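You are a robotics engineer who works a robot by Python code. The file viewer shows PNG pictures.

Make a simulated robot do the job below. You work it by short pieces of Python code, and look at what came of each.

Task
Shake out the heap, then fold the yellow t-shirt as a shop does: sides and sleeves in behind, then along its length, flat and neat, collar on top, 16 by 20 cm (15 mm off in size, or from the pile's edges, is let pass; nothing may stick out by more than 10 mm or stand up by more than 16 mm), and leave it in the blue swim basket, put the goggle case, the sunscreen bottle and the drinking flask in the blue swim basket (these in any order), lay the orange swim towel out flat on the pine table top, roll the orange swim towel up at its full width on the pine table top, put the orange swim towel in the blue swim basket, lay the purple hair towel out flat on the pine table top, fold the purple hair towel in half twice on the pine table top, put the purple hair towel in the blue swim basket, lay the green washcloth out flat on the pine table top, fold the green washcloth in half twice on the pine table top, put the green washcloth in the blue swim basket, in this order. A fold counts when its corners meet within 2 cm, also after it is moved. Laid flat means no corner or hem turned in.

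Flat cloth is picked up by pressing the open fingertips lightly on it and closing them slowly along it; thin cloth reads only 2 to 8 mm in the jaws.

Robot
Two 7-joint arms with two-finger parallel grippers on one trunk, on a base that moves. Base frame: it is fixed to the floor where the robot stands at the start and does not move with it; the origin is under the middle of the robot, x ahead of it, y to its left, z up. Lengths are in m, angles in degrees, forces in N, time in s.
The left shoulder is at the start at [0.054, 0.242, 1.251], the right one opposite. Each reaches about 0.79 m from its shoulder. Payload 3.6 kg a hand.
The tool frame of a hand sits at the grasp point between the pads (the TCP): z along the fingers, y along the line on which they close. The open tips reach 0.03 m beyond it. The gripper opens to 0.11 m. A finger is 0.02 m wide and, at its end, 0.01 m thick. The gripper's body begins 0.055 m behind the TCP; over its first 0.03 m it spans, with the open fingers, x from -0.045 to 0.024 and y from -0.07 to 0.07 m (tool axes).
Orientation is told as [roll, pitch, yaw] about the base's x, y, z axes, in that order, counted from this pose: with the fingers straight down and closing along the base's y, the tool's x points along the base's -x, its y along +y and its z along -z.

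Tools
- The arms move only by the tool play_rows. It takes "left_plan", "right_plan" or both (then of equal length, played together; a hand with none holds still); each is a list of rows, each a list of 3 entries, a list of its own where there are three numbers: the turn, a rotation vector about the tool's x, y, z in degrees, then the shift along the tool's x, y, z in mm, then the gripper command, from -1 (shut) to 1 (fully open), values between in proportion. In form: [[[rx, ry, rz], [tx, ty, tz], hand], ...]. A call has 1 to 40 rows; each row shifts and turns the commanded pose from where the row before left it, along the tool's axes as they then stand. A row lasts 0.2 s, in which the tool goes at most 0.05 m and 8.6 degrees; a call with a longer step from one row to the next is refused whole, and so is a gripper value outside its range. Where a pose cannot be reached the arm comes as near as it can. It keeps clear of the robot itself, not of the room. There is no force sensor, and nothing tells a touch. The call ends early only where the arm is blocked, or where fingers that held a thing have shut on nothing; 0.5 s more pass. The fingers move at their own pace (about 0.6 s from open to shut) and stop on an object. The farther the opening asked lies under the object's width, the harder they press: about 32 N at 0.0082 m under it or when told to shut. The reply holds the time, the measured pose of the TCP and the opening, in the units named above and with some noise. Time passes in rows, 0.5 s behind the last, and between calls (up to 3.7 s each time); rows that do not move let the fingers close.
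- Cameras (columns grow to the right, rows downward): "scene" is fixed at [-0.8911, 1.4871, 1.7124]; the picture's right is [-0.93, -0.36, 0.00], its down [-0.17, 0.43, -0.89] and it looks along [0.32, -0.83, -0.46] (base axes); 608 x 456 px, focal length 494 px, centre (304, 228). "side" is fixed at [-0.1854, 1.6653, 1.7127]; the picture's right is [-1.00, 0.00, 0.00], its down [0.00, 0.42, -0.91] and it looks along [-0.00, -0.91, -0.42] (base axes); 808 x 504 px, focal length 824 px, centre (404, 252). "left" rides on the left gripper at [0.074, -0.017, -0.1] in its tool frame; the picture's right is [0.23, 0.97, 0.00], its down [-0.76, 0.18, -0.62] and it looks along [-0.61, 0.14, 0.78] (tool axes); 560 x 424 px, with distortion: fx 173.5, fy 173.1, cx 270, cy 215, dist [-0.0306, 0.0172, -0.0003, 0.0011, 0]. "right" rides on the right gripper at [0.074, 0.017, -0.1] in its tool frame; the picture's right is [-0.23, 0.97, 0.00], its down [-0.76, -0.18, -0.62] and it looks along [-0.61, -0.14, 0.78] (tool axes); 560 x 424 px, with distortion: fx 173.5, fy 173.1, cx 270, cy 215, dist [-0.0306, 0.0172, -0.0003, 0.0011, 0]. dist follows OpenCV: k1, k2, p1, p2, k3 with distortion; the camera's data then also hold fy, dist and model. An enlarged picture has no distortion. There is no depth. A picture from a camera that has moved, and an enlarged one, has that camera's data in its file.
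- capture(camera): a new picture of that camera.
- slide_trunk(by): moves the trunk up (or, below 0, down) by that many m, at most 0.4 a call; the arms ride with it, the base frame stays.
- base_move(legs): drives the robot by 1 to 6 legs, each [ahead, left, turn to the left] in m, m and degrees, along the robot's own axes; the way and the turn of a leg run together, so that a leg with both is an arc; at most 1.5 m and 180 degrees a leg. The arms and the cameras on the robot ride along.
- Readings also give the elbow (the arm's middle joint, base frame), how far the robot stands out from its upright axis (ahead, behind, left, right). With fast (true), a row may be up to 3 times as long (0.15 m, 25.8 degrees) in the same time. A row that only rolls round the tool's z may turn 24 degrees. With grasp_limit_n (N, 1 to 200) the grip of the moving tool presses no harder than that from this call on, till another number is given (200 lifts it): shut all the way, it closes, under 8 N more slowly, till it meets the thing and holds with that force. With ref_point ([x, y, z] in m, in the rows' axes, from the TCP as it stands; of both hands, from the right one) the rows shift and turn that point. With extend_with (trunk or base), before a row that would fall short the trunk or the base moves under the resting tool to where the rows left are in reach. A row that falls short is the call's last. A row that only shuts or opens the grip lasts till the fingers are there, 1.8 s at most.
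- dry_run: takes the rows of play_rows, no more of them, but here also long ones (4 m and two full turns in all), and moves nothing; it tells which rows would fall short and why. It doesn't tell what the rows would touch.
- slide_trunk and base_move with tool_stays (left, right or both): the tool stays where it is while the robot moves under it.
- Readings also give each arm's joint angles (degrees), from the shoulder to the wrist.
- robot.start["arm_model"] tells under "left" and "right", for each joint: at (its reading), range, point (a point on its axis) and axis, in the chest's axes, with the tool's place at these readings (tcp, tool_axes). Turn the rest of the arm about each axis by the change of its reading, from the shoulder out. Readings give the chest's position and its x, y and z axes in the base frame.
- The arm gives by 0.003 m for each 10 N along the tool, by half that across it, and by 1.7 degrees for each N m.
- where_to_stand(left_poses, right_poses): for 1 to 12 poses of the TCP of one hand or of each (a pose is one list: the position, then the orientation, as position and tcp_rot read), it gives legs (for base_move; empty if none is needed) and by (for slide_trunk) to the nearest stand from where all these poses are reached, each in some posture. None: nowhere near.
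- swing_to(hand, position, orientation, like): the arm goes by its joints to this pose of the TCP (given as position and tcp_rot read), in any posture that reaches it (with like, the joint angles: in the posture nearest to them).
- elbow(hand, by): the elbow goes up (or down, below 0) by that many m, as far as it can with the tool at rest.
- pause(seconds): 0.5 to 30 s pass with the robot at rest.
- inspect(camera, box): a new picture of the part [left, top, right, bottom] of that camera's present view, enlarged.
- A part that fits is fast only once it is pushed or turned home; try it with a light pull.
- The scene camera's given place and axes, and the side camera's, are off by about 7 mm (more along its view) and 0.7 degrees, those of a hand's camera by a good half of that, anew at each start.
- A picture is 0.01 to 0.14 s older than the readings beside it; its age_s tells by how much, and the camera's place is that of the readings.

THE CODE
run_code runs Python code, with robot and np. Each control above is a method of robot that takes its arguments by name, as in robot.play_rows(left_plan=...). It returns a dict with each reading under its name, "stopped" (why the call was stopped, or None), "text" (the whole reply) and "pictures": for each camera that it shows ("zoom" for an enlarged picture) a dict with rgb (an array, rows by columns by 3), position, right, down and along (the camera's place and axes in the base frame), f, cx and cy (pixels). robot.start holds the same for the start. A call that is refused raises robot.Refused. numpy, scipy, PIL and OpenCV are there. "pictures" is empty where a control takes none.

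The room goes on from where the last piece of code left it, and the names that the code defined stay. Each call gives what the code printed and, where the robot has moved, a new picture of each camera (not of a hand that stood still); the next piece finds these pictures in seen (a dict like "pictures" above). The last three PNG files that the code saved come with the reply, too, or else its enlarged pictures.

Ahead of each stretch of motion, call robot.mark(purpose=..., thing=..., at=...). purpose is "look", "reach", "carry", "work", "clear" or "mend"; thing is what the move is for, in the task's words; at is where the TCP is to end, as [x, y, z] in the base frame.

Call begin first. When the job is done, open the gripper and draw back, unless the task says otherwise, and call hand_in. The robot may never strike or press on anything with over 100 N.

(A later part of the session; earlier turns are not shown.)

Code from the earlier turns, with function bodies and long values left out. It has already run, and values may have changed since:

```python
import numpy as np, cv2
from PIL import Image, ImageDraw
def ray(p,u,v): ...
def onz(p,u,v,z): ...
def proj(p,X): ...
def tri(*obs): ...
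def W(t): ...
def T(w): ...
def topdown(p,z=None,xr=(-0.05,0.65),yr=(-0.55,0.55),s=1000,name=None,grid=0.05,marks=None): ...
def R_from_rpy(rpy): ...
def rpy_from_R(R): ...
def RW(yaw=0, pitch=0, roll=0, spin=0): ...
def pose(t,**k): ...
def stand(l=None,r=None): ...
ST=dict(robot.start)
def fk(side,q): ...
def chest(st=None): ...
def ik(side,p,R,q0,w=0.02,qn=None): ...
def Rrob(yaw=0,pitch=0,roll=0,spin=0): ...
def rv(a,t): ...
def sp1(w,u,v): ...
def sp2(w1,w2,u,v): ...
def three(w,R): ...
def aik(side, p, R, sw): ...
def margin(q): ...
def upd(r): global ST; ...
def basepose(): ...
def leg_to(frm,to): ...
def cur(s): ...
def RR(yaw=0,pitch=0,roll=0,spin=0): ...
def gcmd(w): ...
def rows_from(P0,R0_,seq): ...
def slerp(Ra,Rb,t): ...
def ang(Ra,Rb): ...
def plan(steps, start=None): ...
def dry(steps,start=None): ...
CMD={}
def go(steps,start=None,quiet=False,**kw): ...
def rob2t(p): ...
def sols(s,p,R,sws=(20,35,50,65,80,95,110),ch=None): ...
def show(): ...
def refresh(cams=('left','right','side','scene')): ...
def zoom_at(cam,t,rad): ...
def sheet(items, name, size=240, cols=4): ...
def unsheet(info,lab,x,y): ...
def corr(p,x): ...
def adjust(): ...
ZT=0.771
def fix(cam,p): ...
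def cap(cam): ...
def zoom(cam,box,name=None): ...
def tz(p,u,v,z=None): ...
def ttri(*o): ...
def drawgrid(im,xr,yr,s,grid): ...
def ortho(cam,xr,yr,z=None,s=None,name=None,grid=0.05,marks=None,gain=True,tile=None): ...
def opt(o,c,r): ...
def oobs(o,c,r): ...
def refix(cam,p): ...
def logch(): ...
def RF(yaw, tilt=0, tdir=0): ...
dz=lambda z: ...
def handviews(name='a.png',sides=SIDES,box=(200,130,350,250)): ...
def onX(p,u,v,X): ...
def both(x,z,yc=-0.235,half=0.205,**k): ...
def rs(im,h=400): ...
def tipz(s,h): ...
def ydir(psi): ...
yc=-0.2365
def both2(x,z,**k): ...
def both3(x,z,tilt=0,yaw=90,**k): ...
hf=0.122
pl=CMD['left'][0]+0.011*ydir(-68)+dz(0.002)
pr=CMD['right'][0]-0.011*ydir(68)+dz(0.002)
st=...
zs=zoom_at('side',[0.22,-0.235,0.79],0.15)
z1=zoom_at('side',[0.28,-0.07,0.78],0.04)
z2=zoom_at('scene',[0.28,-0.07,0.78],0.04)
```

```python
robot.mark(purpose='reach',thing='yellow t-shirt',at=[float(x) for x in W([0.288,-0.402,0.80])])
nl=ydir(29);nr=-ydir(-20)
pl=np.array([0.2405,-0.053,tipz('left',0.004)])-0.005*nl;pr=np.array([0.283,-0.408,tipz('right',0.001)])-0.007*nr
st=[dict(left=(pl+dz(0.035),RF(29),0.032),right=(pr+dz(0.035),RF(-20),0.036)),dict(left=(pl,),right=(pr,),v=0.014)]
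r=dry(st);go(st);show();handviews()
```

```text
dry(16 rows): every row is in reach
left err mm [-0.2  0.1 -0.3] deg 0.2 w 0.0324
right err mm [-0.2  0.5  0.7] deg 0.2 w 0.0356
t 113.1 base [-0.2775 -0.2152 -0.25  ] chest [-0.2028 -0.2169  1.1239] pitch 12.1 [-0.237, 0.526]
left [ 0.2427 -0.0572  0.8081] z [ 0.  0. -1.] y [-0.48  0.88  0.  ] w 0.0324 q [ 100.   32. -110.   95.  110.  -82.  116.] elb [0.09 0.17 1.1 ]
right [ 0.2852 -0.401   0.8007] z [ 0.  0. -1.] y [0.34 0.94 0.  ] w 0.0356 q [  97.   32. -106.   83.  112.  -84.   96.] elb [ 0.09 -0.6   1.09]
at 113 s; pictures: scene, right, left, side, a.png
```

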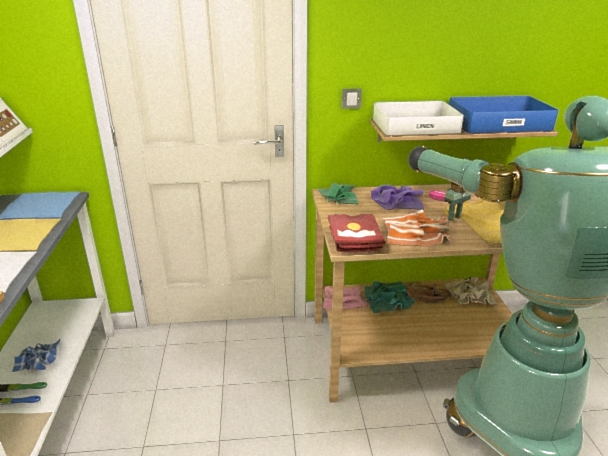

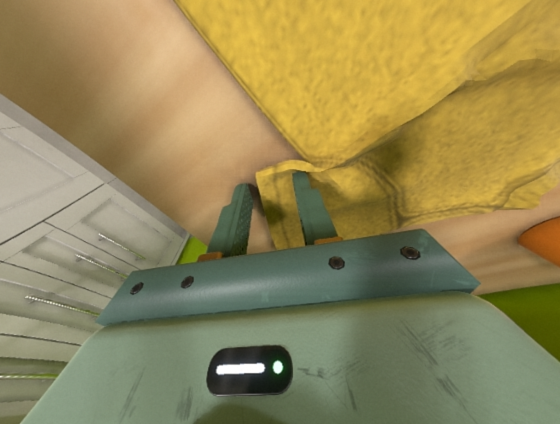

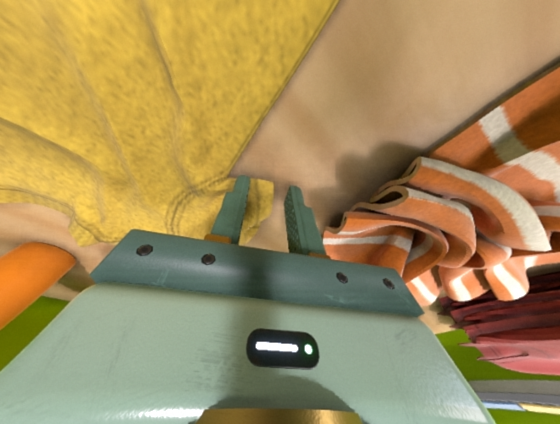

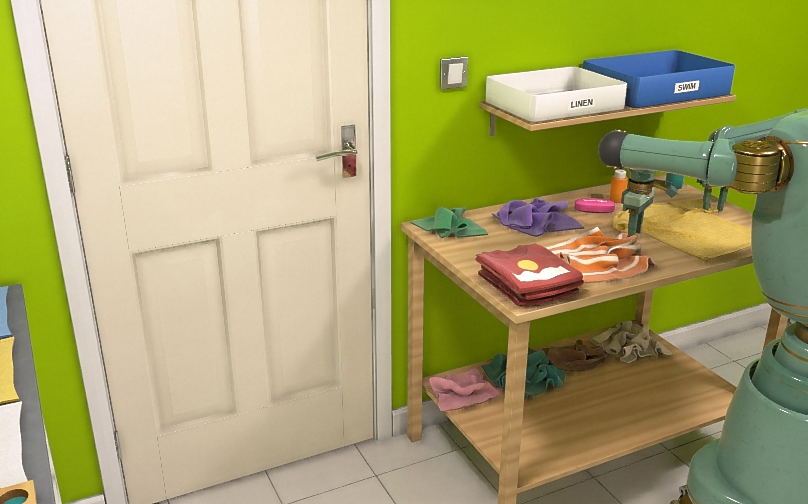

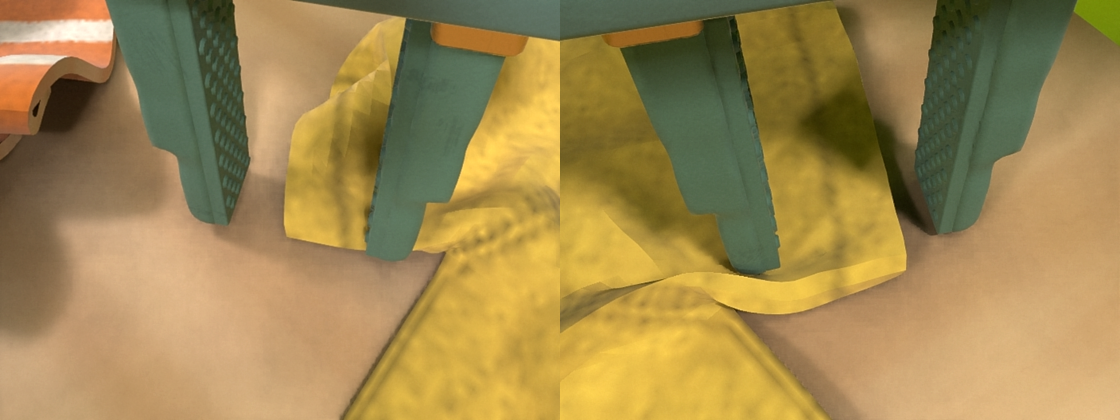

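```python
robot.mark(purpose='work',thing='yellow t-shirt',at=[float(x) for x in W([0.28,-0.42,0.83])])
pl2=cur('left')[0]-dz(0.002);pr2=cur('right')[0]
go([dict(left=(pl2,),right=(pr2,),n=1),dict(left=(pl2+0.004*nl,None,0.0),right=(pr2+0.004*nr,None,0.0),n=5,slow=True),dict(left=(),right=(),n=1)])
if min(ST['left_gripper_width'],ST['right_gripper_width'])>0.0012:
    go([dict(left=([0.258,-0.05,0.85],RF(20)),right=([0.272,-0.41,0.835],RF(-20)),v=0.015)])
show();handviews('a.png',box=(120,60,440,270))
zs=zoom_at('side',[0.22,-0.235,0.79],0.15);Image.fromarray(zs['rgb']).save('b.png')
```

```text
left err mm [-0.3 -0.5  0.6] deg 0.2 w 0.0025
right err mm [0.4 0.5 0.2] deg 0.1 w 0.0032
left err mm [-0.8  0.2  0. ] deg 0.3 w 0.0025
right err mm [-0.8 -0.5 -0.8] deg 0.3 w 0.0032
t 121.0 base [-0.2775 -0.2152 -0.25  ] chest [-0.2026 -0.2172  1.1239] pitch 12.1 [-0.237, 0.526]
left [ 0.2572 -0.0498  0.85  ] z [ 0.  0. -1.] y [-0.34  0.94  0.  ] w 0.0025 q [ 104.   34. -108.   94.  116.  -88.  106.] elb [0.09 0.17 1.12]
right [ 0.2712 -0.4105  0.8342] z [-0.  0. -1.] y [0.34 0.94 0.  ] w 0.0032 q [ 101.   36. -106.   89.  115.  -88.  100.] elb [ 0.09 -0.62  1.11]
at 121 s; pictures: scene, right, left, side, a.png, b.png
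```

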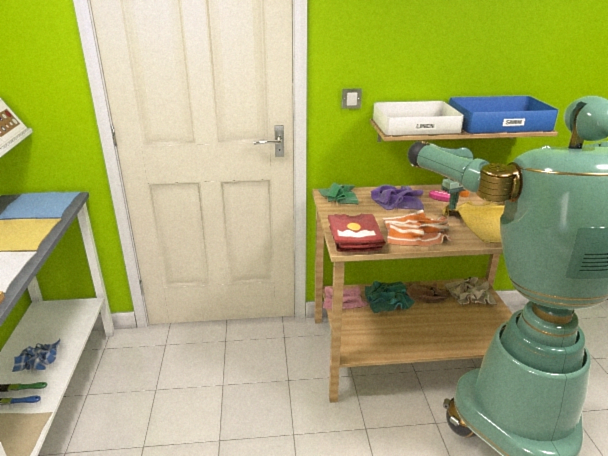

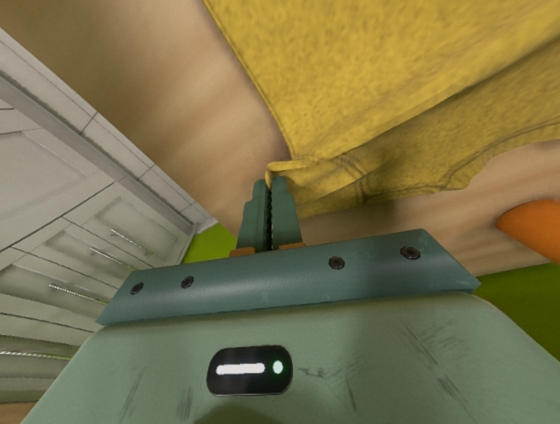

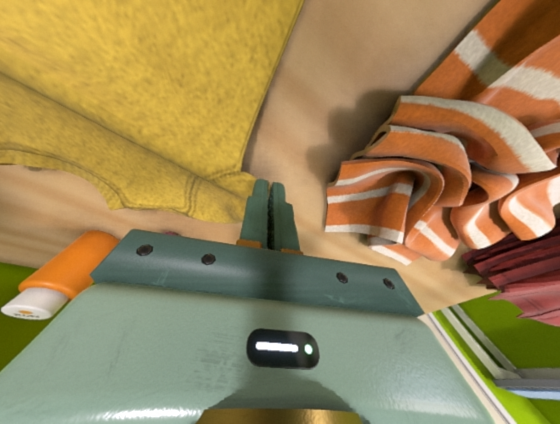

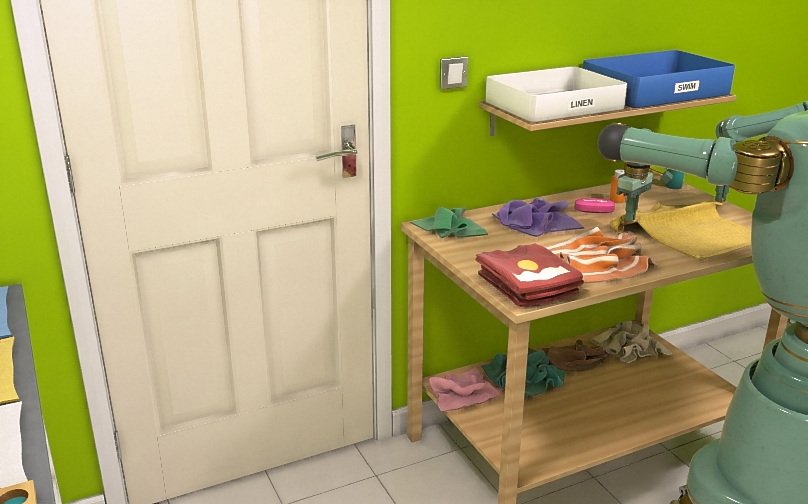

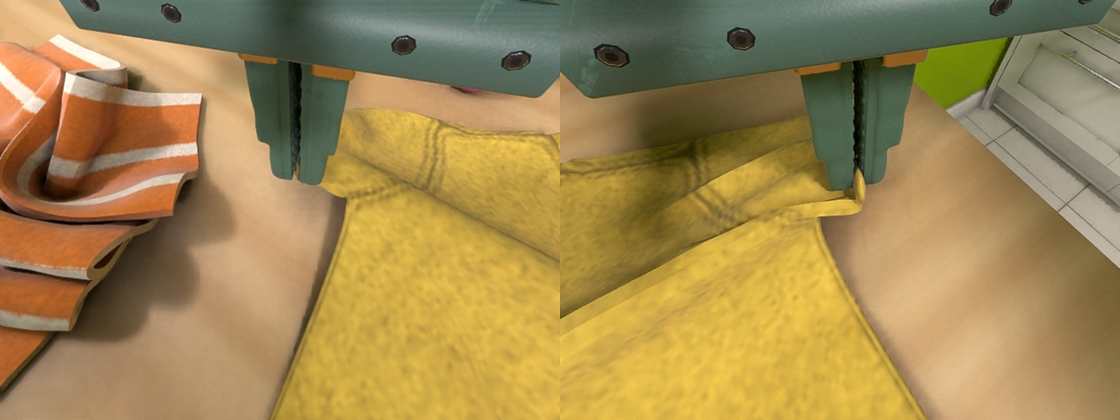

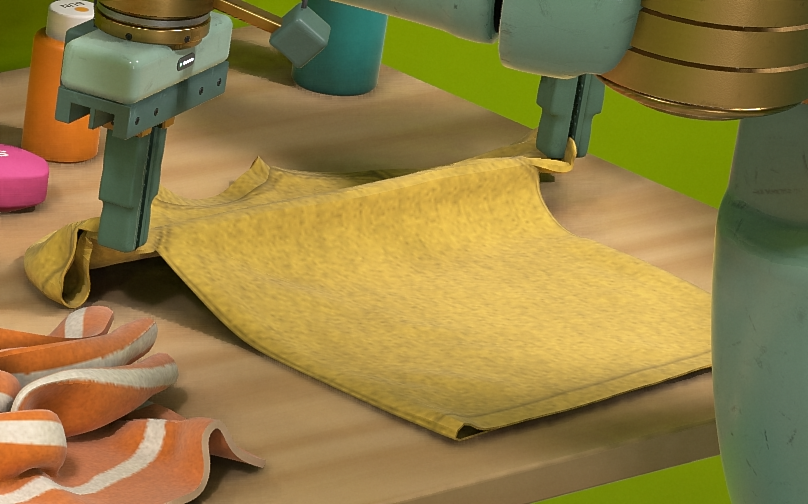

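```python
go([dict(left=([0.264,-0.049,0.866],RF(20)),right=([0.275,-0.411,0.84],RF(-20)),v=0.015),dict(left=([0.245,-0.046,0.838],),right=([0.257,-0.412,0.825],),v=0.012)])
zs=zoom_at('side',[0.22,-0.2,0.79],0.13);Image.fromarray(zs['rgb']).save('a.png')
zs=zoom_at('scene',[0.25,-0.1,0.79],0.08);Image.fromarray(zs['rgb']).save('b.png')
```

```text
left err mm [ 1.1 -0.6 -0.3] deg 0.2 w 0.0025
right err mm [-0.  -0.3 -0.7] deg 0.4 w 0.0032
at 123 s; pictures: scene, right, left, side, a.png, b.png
```

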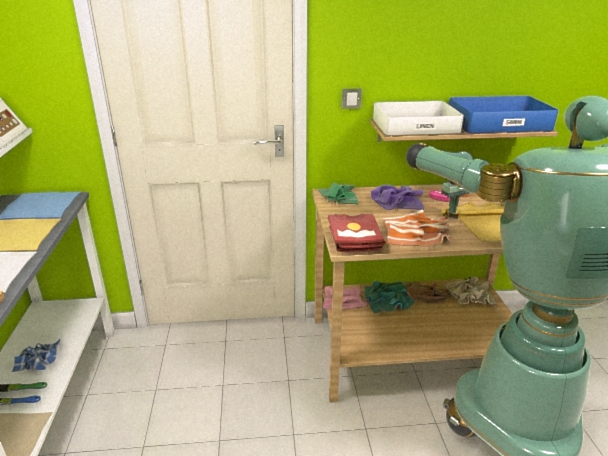

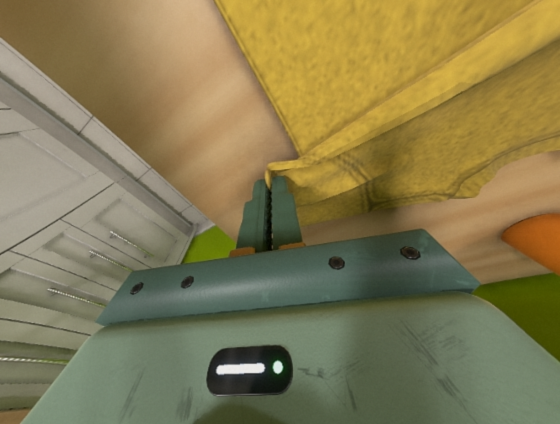

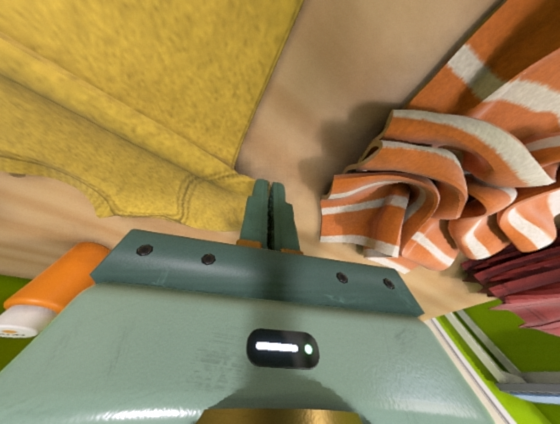

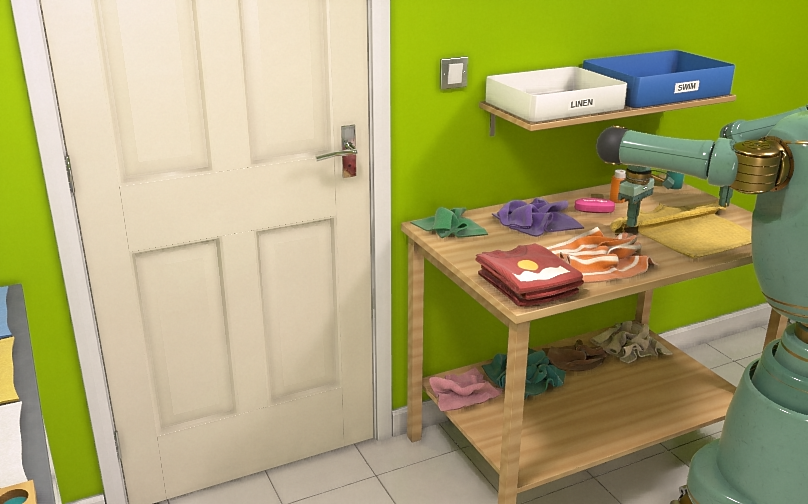

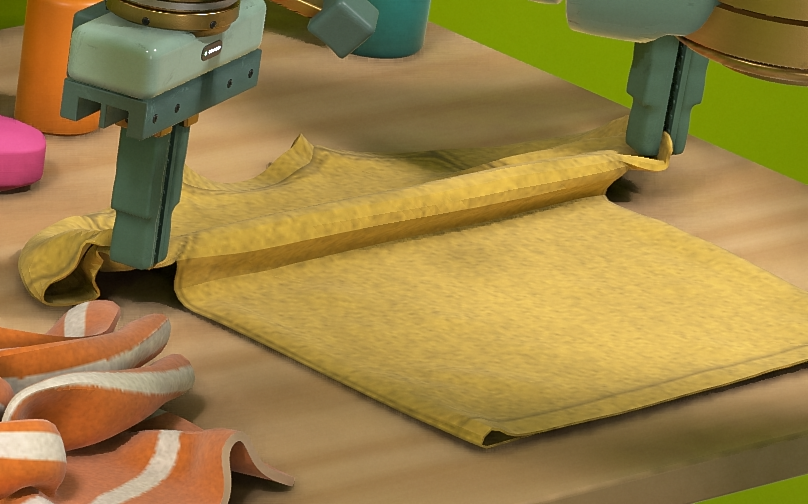

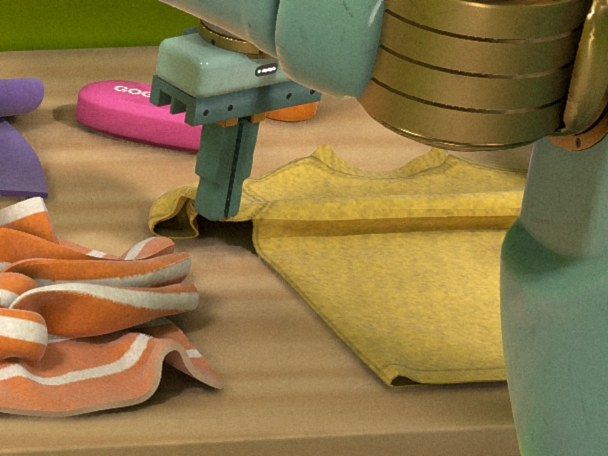

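```python
go([dict(left=([0.268,-0.046,0.822],),right=([0.280,-0.412,0.815],),v=0.01),dict(left=([0.275,-0.046,0.811],),right=([0.287,-0.412,0.805],),v=0.01)])
zs=zoom_at('side',[0.22,-0.2,0.79],0.13);Image.fromarray(zs['rgb']).save('a.png')
robot.mark(purpose='reach',thing='yellow t-shirt',at=[float(x) for x in W([0.29,-0.43,0.93])])
pl=CMD['left'][0]+0.010*ydir(20)+dz(0.002);pr=CMD['right'][0]-0.010*ydir(-20)+dz(0.002)
st=[dict(left=(pl,None,0.024),right=(pr,None,0.024),n=2,slow=True),dict(left=(pl+[0,0.005,0.035],),right=(pr+[0,-0.005,0.035],),v=0.02),
    dict(left=([0.28,-0.04,0.925],RF(-10,8),0.06),right=([0.28,-0.42,0.925],RF(-10,8),0.06))]
go(st);show()
zs=zoom_at('side',[0.22,-0.2,0.79],0.13);Image.fromarray(zs['rgb']).save('a.png')
ol=ortho('left',(0.14,0.46),(-0.28,0.04),z=ZT+0.006,name='b.png',grid=0.02)
orr=ortho('right',(0.14,0.46),(-0.51,-0.19),z=ZT+0.006,name='c.png',grid=0.02)
```

```text
left err mm [-0.8  0.5  0.2] deg 0.0 w 0.0025
right err mm [0.5 0.4 0.5] deg 0.0 w 0.0032
left err mm [0.5 0.6 0.6] deg 0.3 w 0.0598
right err mm [ 0.2 -0.5  0.6] deg 0.4 w 0.0601
t 126.3 base [-0.2775 -0.2151 -0.25  ] chest [-0.2024 -0.2168  1.1234] pitch 12.2 [-0.237, 0.526]
left [ 0.2805 -0.0394  0.9256] z [ 0.14 -0.   -0.99] y [0.17 0.98 0.02] w 0.0598 q [ 109.   37. -100.   97.  116.  -94.   78.] elb [0.08 0.19 1.15]
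right [ 0.2802 -0.4205  0.9256] z [ 0.14 -0.   -0.99] y [0.18 0.98 0.02] w 0.0601 q [ 111.   41. -103.   98.  116.  -92.   95.] elb [ 0.07 -0.64  1.15]
b.png left scale 2500 cam at [ 0.189 -0.041  1.009]
c.png right scale 2500 cam at [ 0.201 -0.393  1.012]
at 126 s; pictures: scene, right, left, side, a.png, b.png, c.png
```

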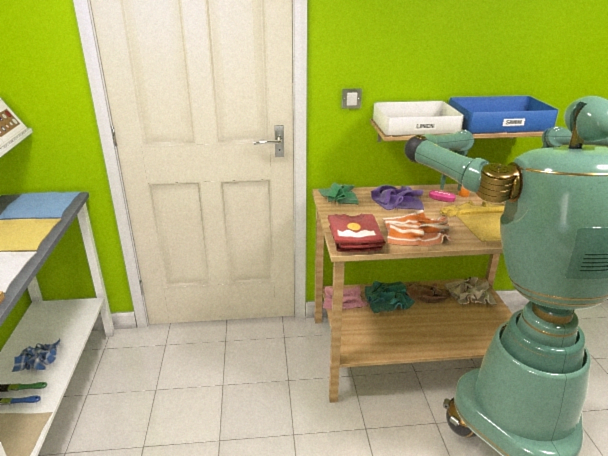

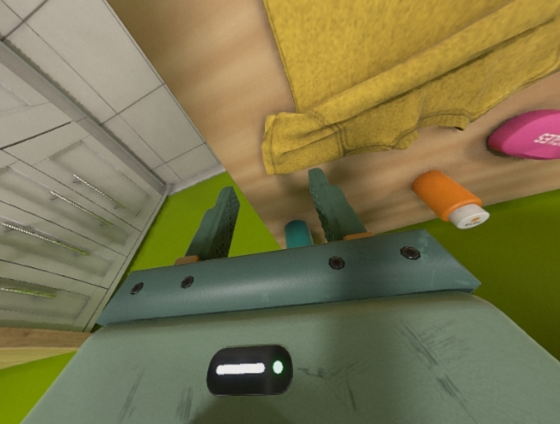

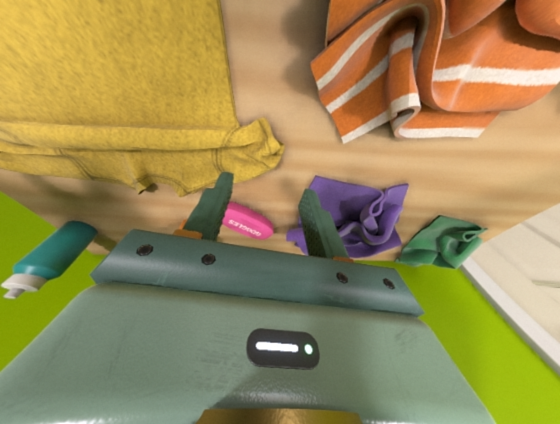

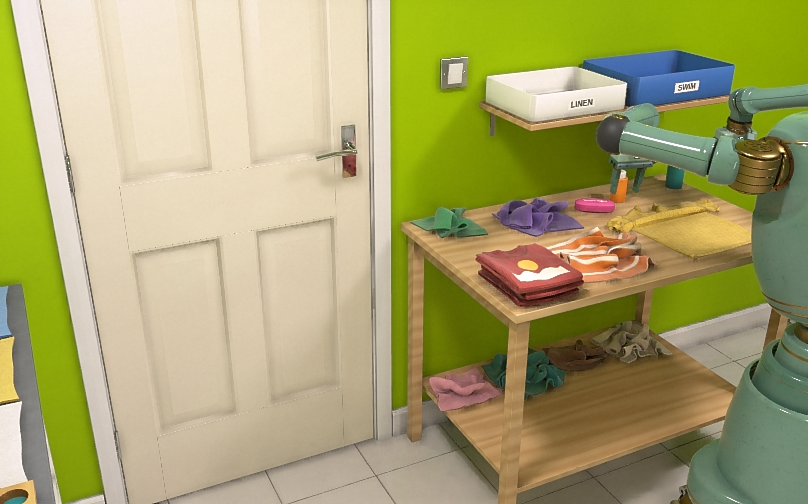

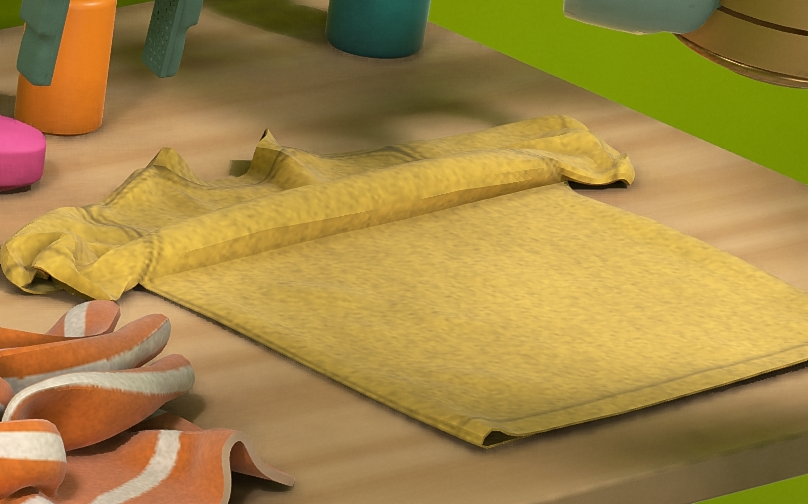

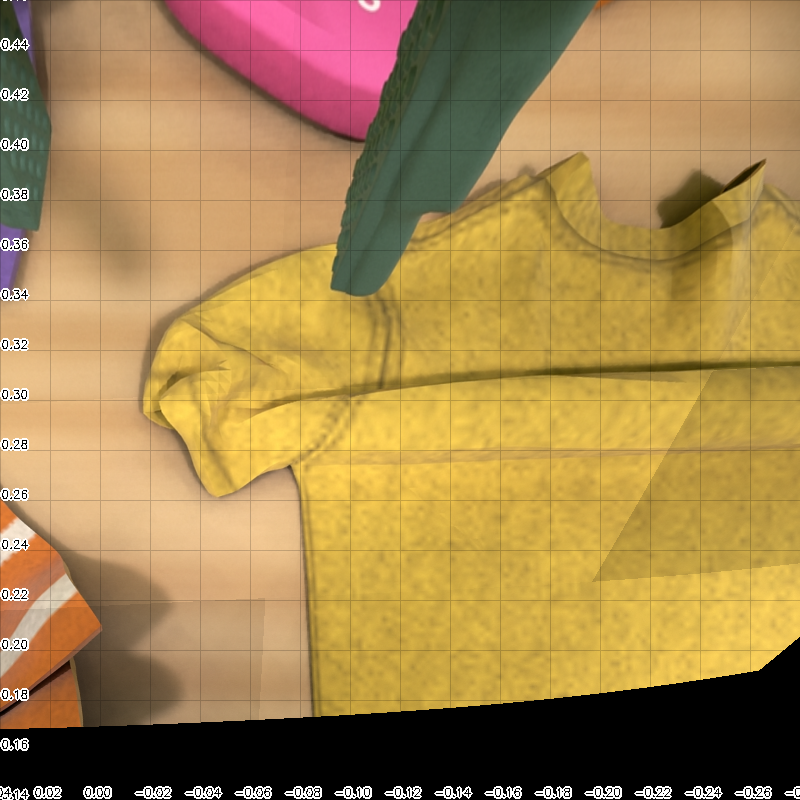

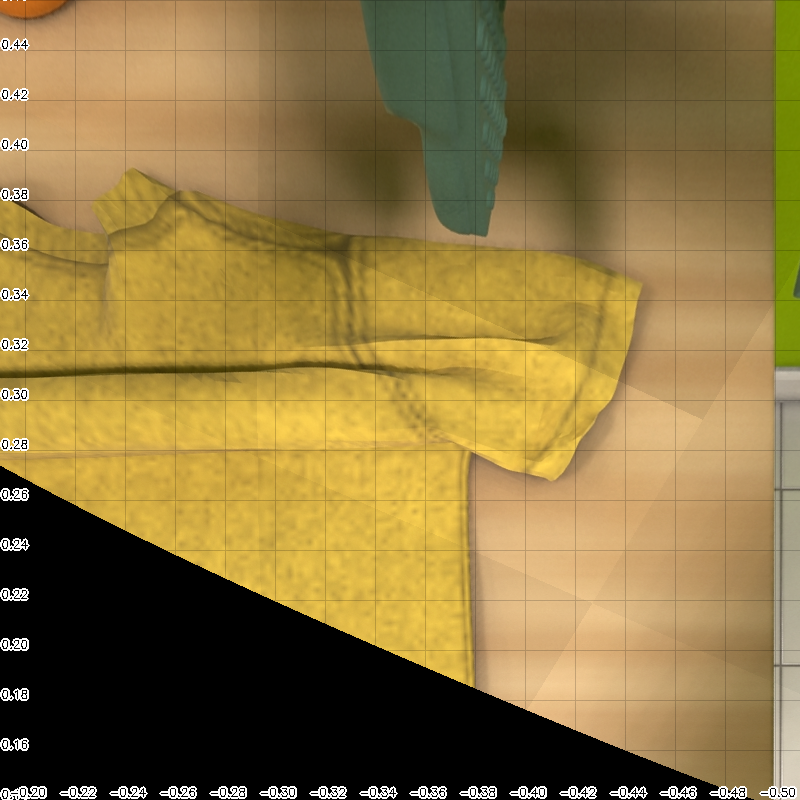

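```python
robot.mark(purpose='reach',thing='yellow t-shirt',at=[float(x) for x in W([0.33,-0.222,0.805])])
pl=np.array([0.328,-0.221,tipz('left',0.0015)]);pr=np.array([0.125,-0.229,tipz('right',0.0)])
st=[dict(left=(pl+dz(0.05),RF(0,8),0.078),right=(pr+dz(0.05),RF(0,0),0.11)),dict(left=(pl+dz(0.008),),right=(pr+dz(0.008),),v=0.022),dict(left=(pl,),right=(pr,),v=0.004)]
r=dry(st+[dict(left=(),right=(pr-[0.035,0,0],))])
if 'every row' in r['text']:
    go(st);show()
zs=zoom_at('side',[0.22,-0.2,0.79],0.13);Image.fromarray(zs['rgb']).save('a.png')
handviews('b.png',box=(120,20,440,260))
```

```text
dry(12 rows): every row is in reach
left err mm [ 0.  -0.6  1.5] deg 0.5 w 0.0774
right err mm [-1.   0.8  2.1] deg 0.2 w 0.1102
t 128.7 base [-0.2775 -0.2152 -0.25  ] chest [-0.2032 -0.217   1.1242] pitch 12.1 [-0.237, 0.526]
left [ 0.328  -0.2216  0.8074] z [ 0.14 -0.01 -0.99] y [-0.    1.   -0.01] w 0.0774 q [  94.   -0. -103.   56.  108.  -84.   83.] elb [ 0.12 -0.    1.07]
right [ 0.124  -0.2282  0.8011] z [-0.  0. -1.] y [-0.  1.  0.] w 0.1102 q [  99.   13. -110.  107.  104.  -84.  120.] elb [ 0.13 -0.5   1.09]
at 129 s; pictures: scene, right, left, side, a.png, b.png
```

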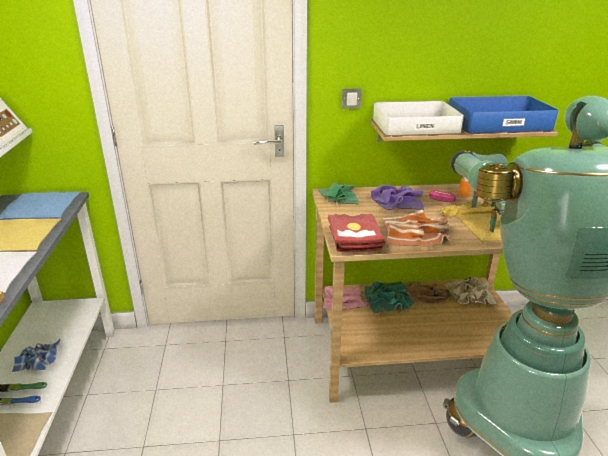

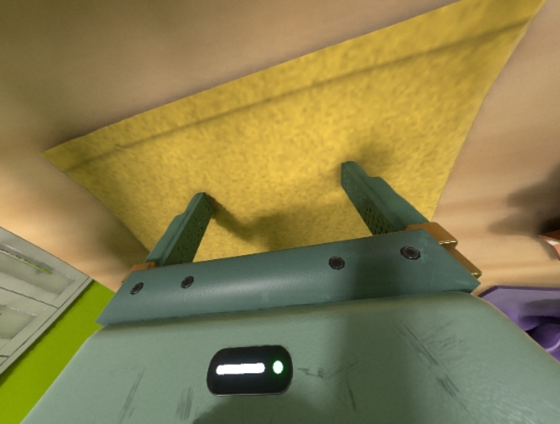

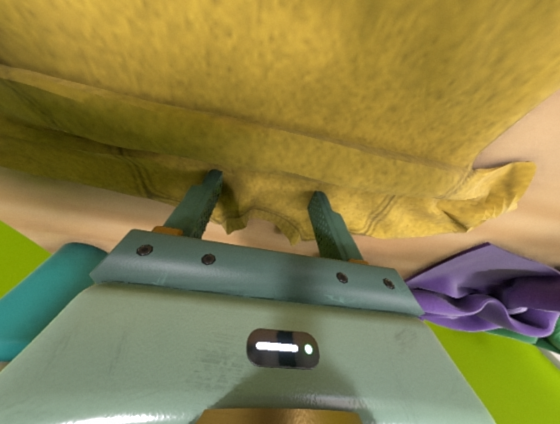

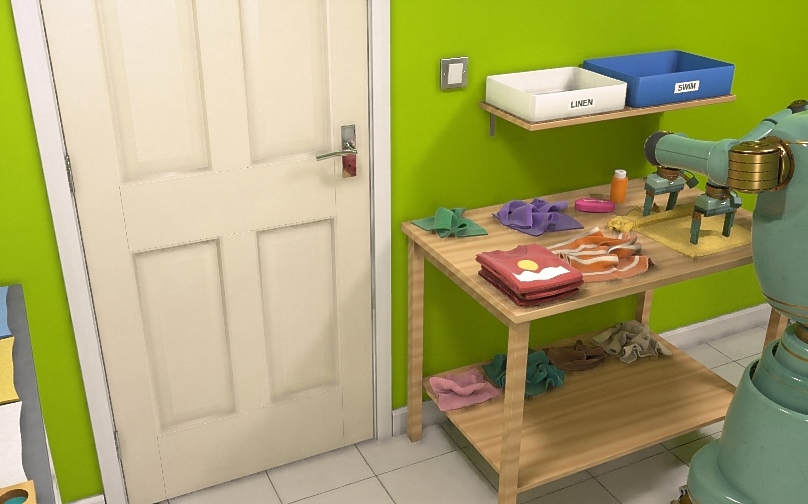

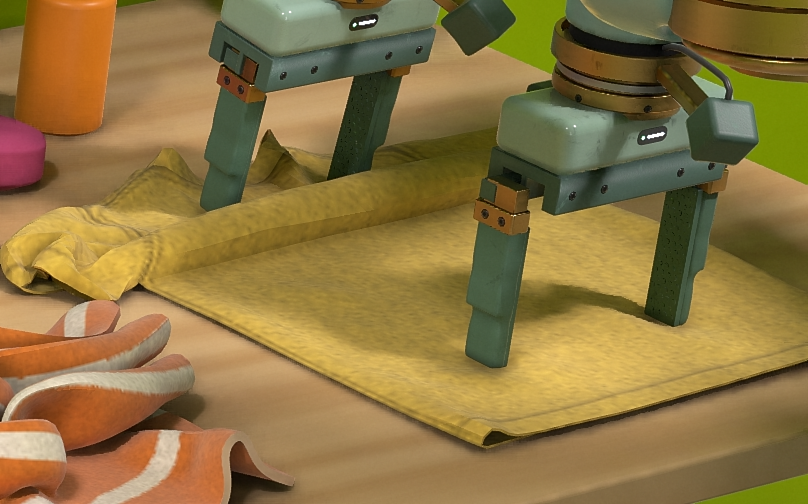

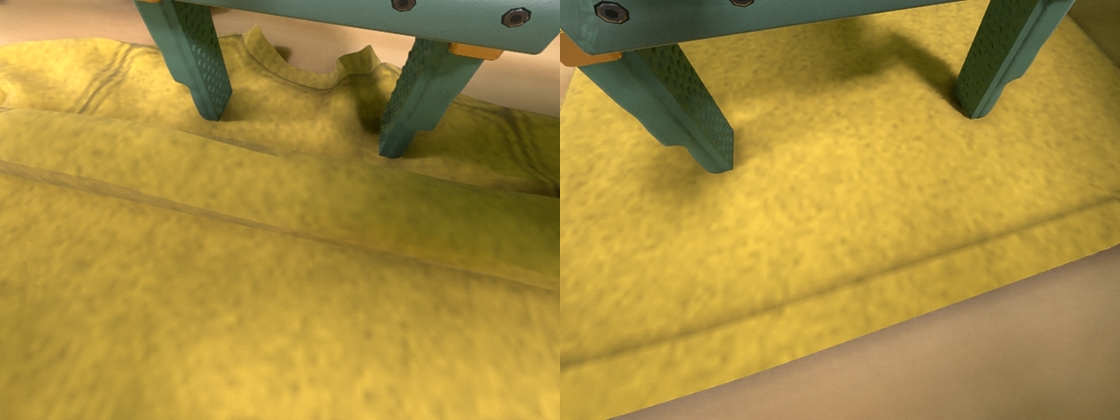

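```python
robot.mark(purpose='work',thing='yellow t-shirt',at=[float(x) for x in W([0.095,-0.229,0.80])])
pl=cur('left')[0]-dz(0.002);pr=cur('right')[0]-dz(0.0012)
go([dict(left=(pl,),right=(pr-[0.004,0,0],),n=1),dict(left=(pl,),right=(pr-[0.028,0,0],),v=0.008)]);show()
zs=zoom_at('side',[0.22,-0.2,0.79],0.13);Image.fromarray(zs['rgb']).save('a.png')
handviews('b.png',box=(120,20,440,260))
```

```text
left err mm [0.  0.1 1.8] deg 0.0 w 0.0774
right err mm [1.1 0.4 1.2] deg 0.3 w 0.1102
t 130.0 base [-0.2775 -0.2152 -0.25  ] chest [-0.2033 -0.2168  1.124 ] pitch 12.1 [-0.237, 0.526]
left [ 0.3281 -0.2215  0.8072] z [ 0.14 -0.01 -0.99] y [-0.    1.   -0.01] w 0.0774 q [  94.    0. -103.   56.  108.  -83.   83.] elb [ 0.12 -0.    1.07]
right [ 0.0971 -0.2278  0.8011] z [ 0.01  0.   -1.  ] y [-0.  1. -0.] w 0.1102 q [  99.   12. -112.  112.  102.  -84.  126.] elb [ 0.13 -0.5   1.09]
at 130 s; pictures: scene, right, side, a.png, b.png
```

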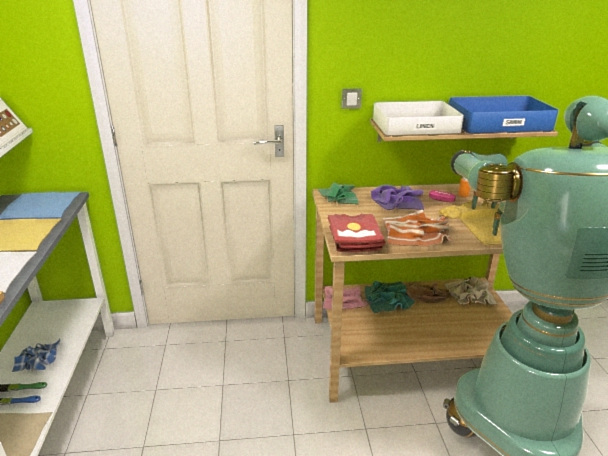

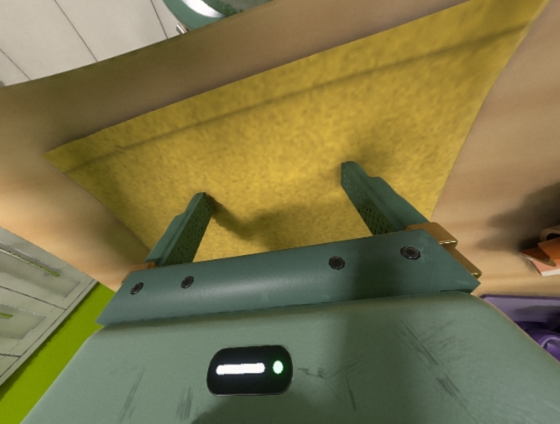

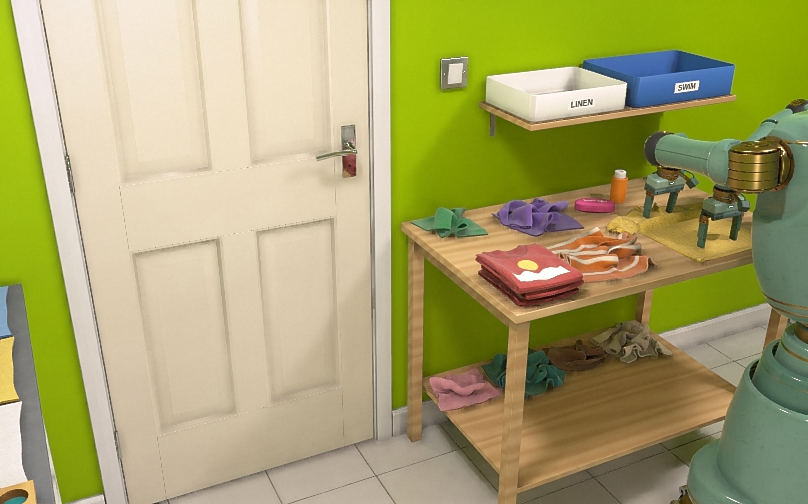

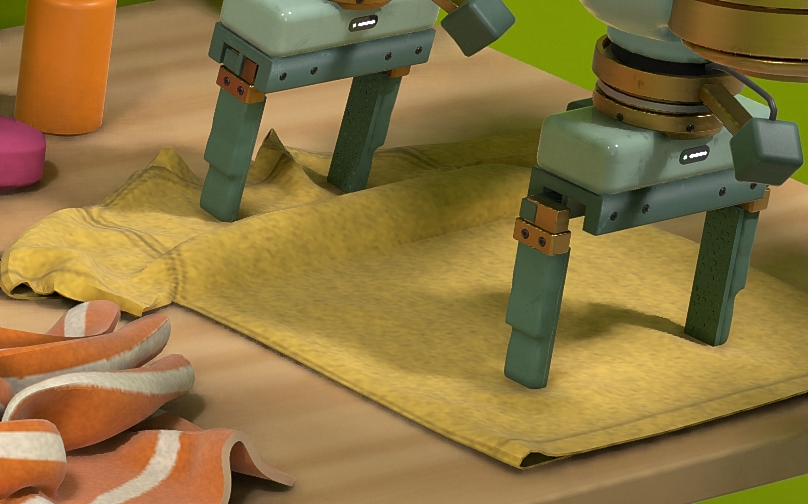

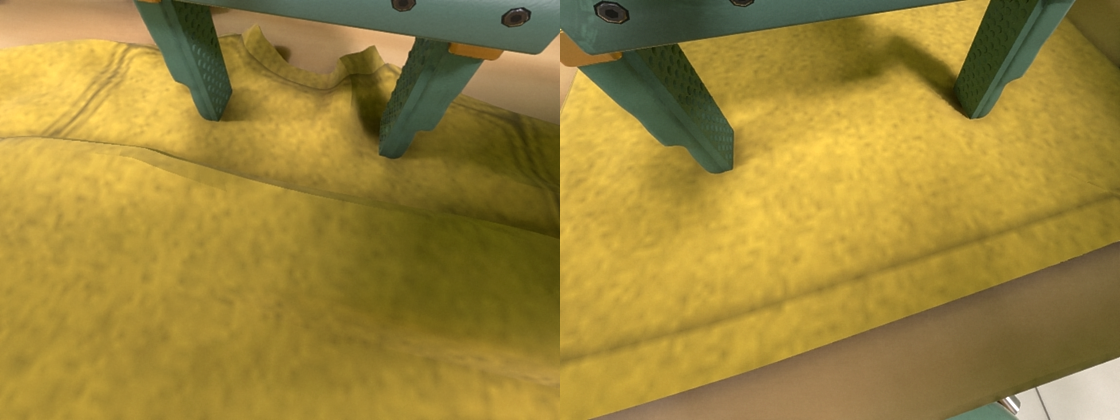

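```python
pl=cur('left')[0]-dz(0.0012);pr=cur('right')[0]-dz(0.0015)
go([dict(left=(pl+[0.013,0,0],None,0.102),right=(pr,),n=5,slow=True)]);show()
zs=zoom_at('side',[0.22,-0.2,0.79],0.13);Image.fromarray(zs['rgb']).save('a.png')
handviews('b.png',box=(120,20,440,260))
```

```text
left err mm [-1.6 -0.7  1. ] deg 0.5 w 0.1015
right err mm [-0.9 -0.5  1.4] deg 0.1 w 0.1102
t 131.3 base [-0.2775 -0.2151 -0.25  ] chest [-0.2042 -0.2166  1.1241] pitch 12.0 [-0.237, 0.526]
left [ 0.3394 -0.2222  0.807 ] z [ 0.13 -0.01 -0.99] y [ 0.    1.   -0.01] w 0.1015 q [  93.   -2. -102.   49.  109.  -84.   78.] elb [ 0.12 -0.02  1.07]
right [ 0.0961 -0.2283  0.801 ] z [ 0.01  0.   -1.  ] y [-0.  1.  0.] w 0.1102 q [  99.   12. -112.  112.  102.  -84.  126.] elb [ 0.13 -0.5   1.09]
at 131 s; pictures: scene, left, side, a.png, b.png
```

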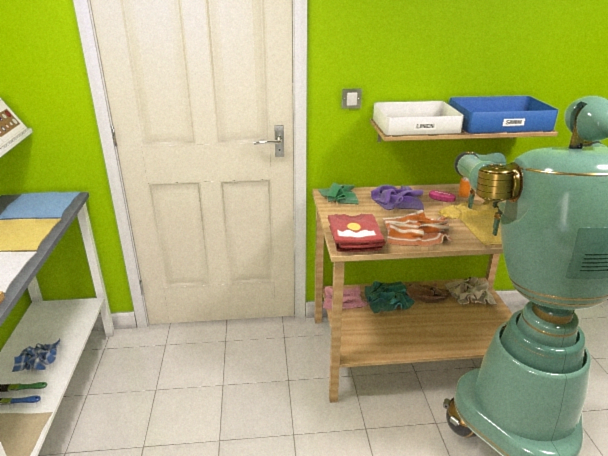

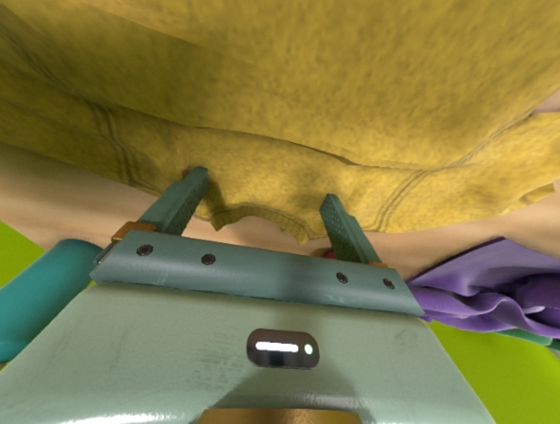

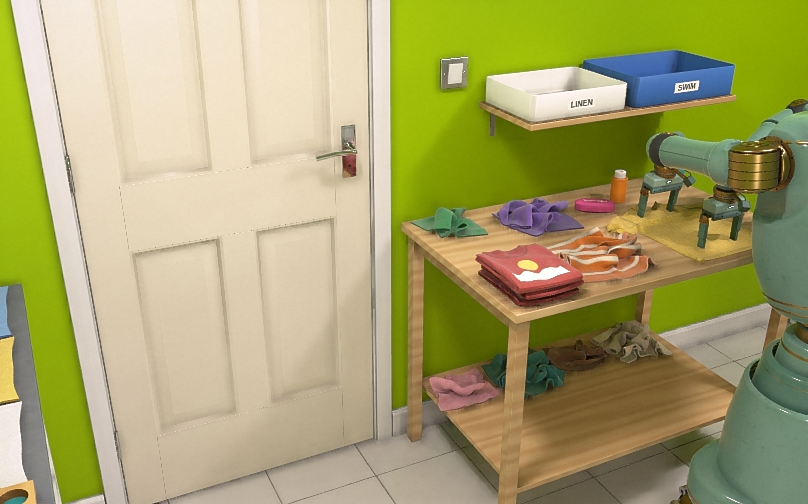

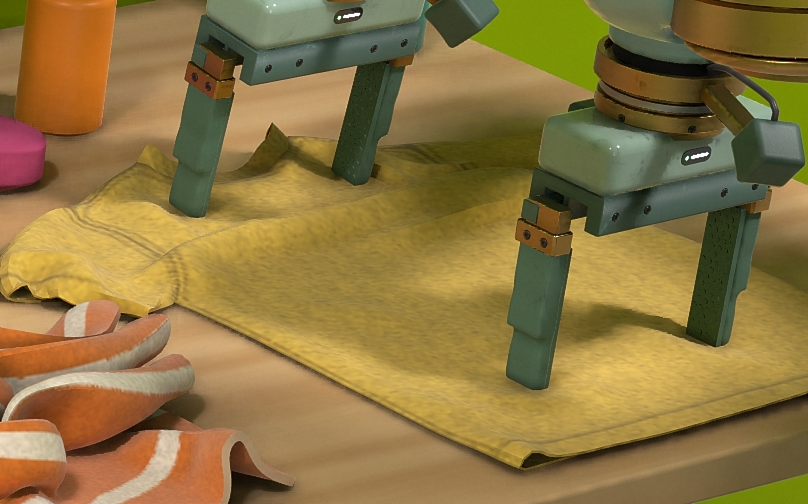

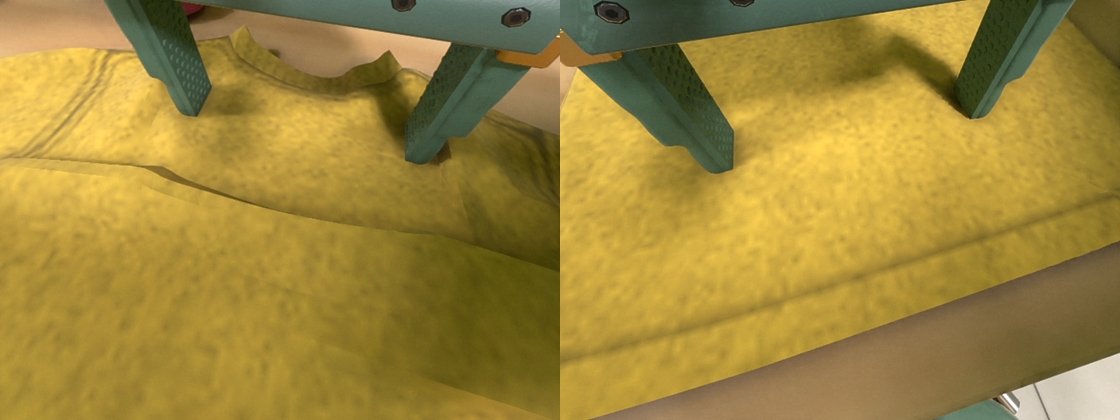

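```python
pl=cur('left')[0]-dz(0.0015);pr=cur('right')[0]-dz(0.0012)
go([dict(left=(pl+[0.004,0,0],None,0.11),right=(pr-[0.012,0,0],),n=4,slow=True)]);show()
zs=zoom_at('side',[0.22,-0.2,0.79],0.13);Image.fromarray(zs['rgb']).save('a.png')
handviews('b.png',box=(120,20,440,260))
```

```text
left err mm [-0.4  0.2  1.6] deg 0.2 w 0.1091
right err mm [1.1 0.3 1. ] deg 0.2 w 0.1102
t 132.6 base [-0.2775 -0.2152 -0.25  ] chest [-0.2046 -0.2166  1.1241] pitch 12.0 [-0.237, 0.526]
left [ 0.343  -0.222   0.8071] z [ 0.13 -0.01 -0.99] y [-0.    1.   -0.01] w 0.1091 q [  93.   -3. -101.   47.  109.  -84.   77.] elb [ 0.12 -0.02  1.06]
right [ 0.0853 -0.228   0.8008] z [ 0.01  0.   -1.  ] y [-0.  1.  0.] w 0.1102 q [  99.   12. -112.  114.  101.  -84.  129.] elb [ 0.13 -0.5   1.09]
at 133 s; pictures: scene, right, left, side, a.png, b.png
```

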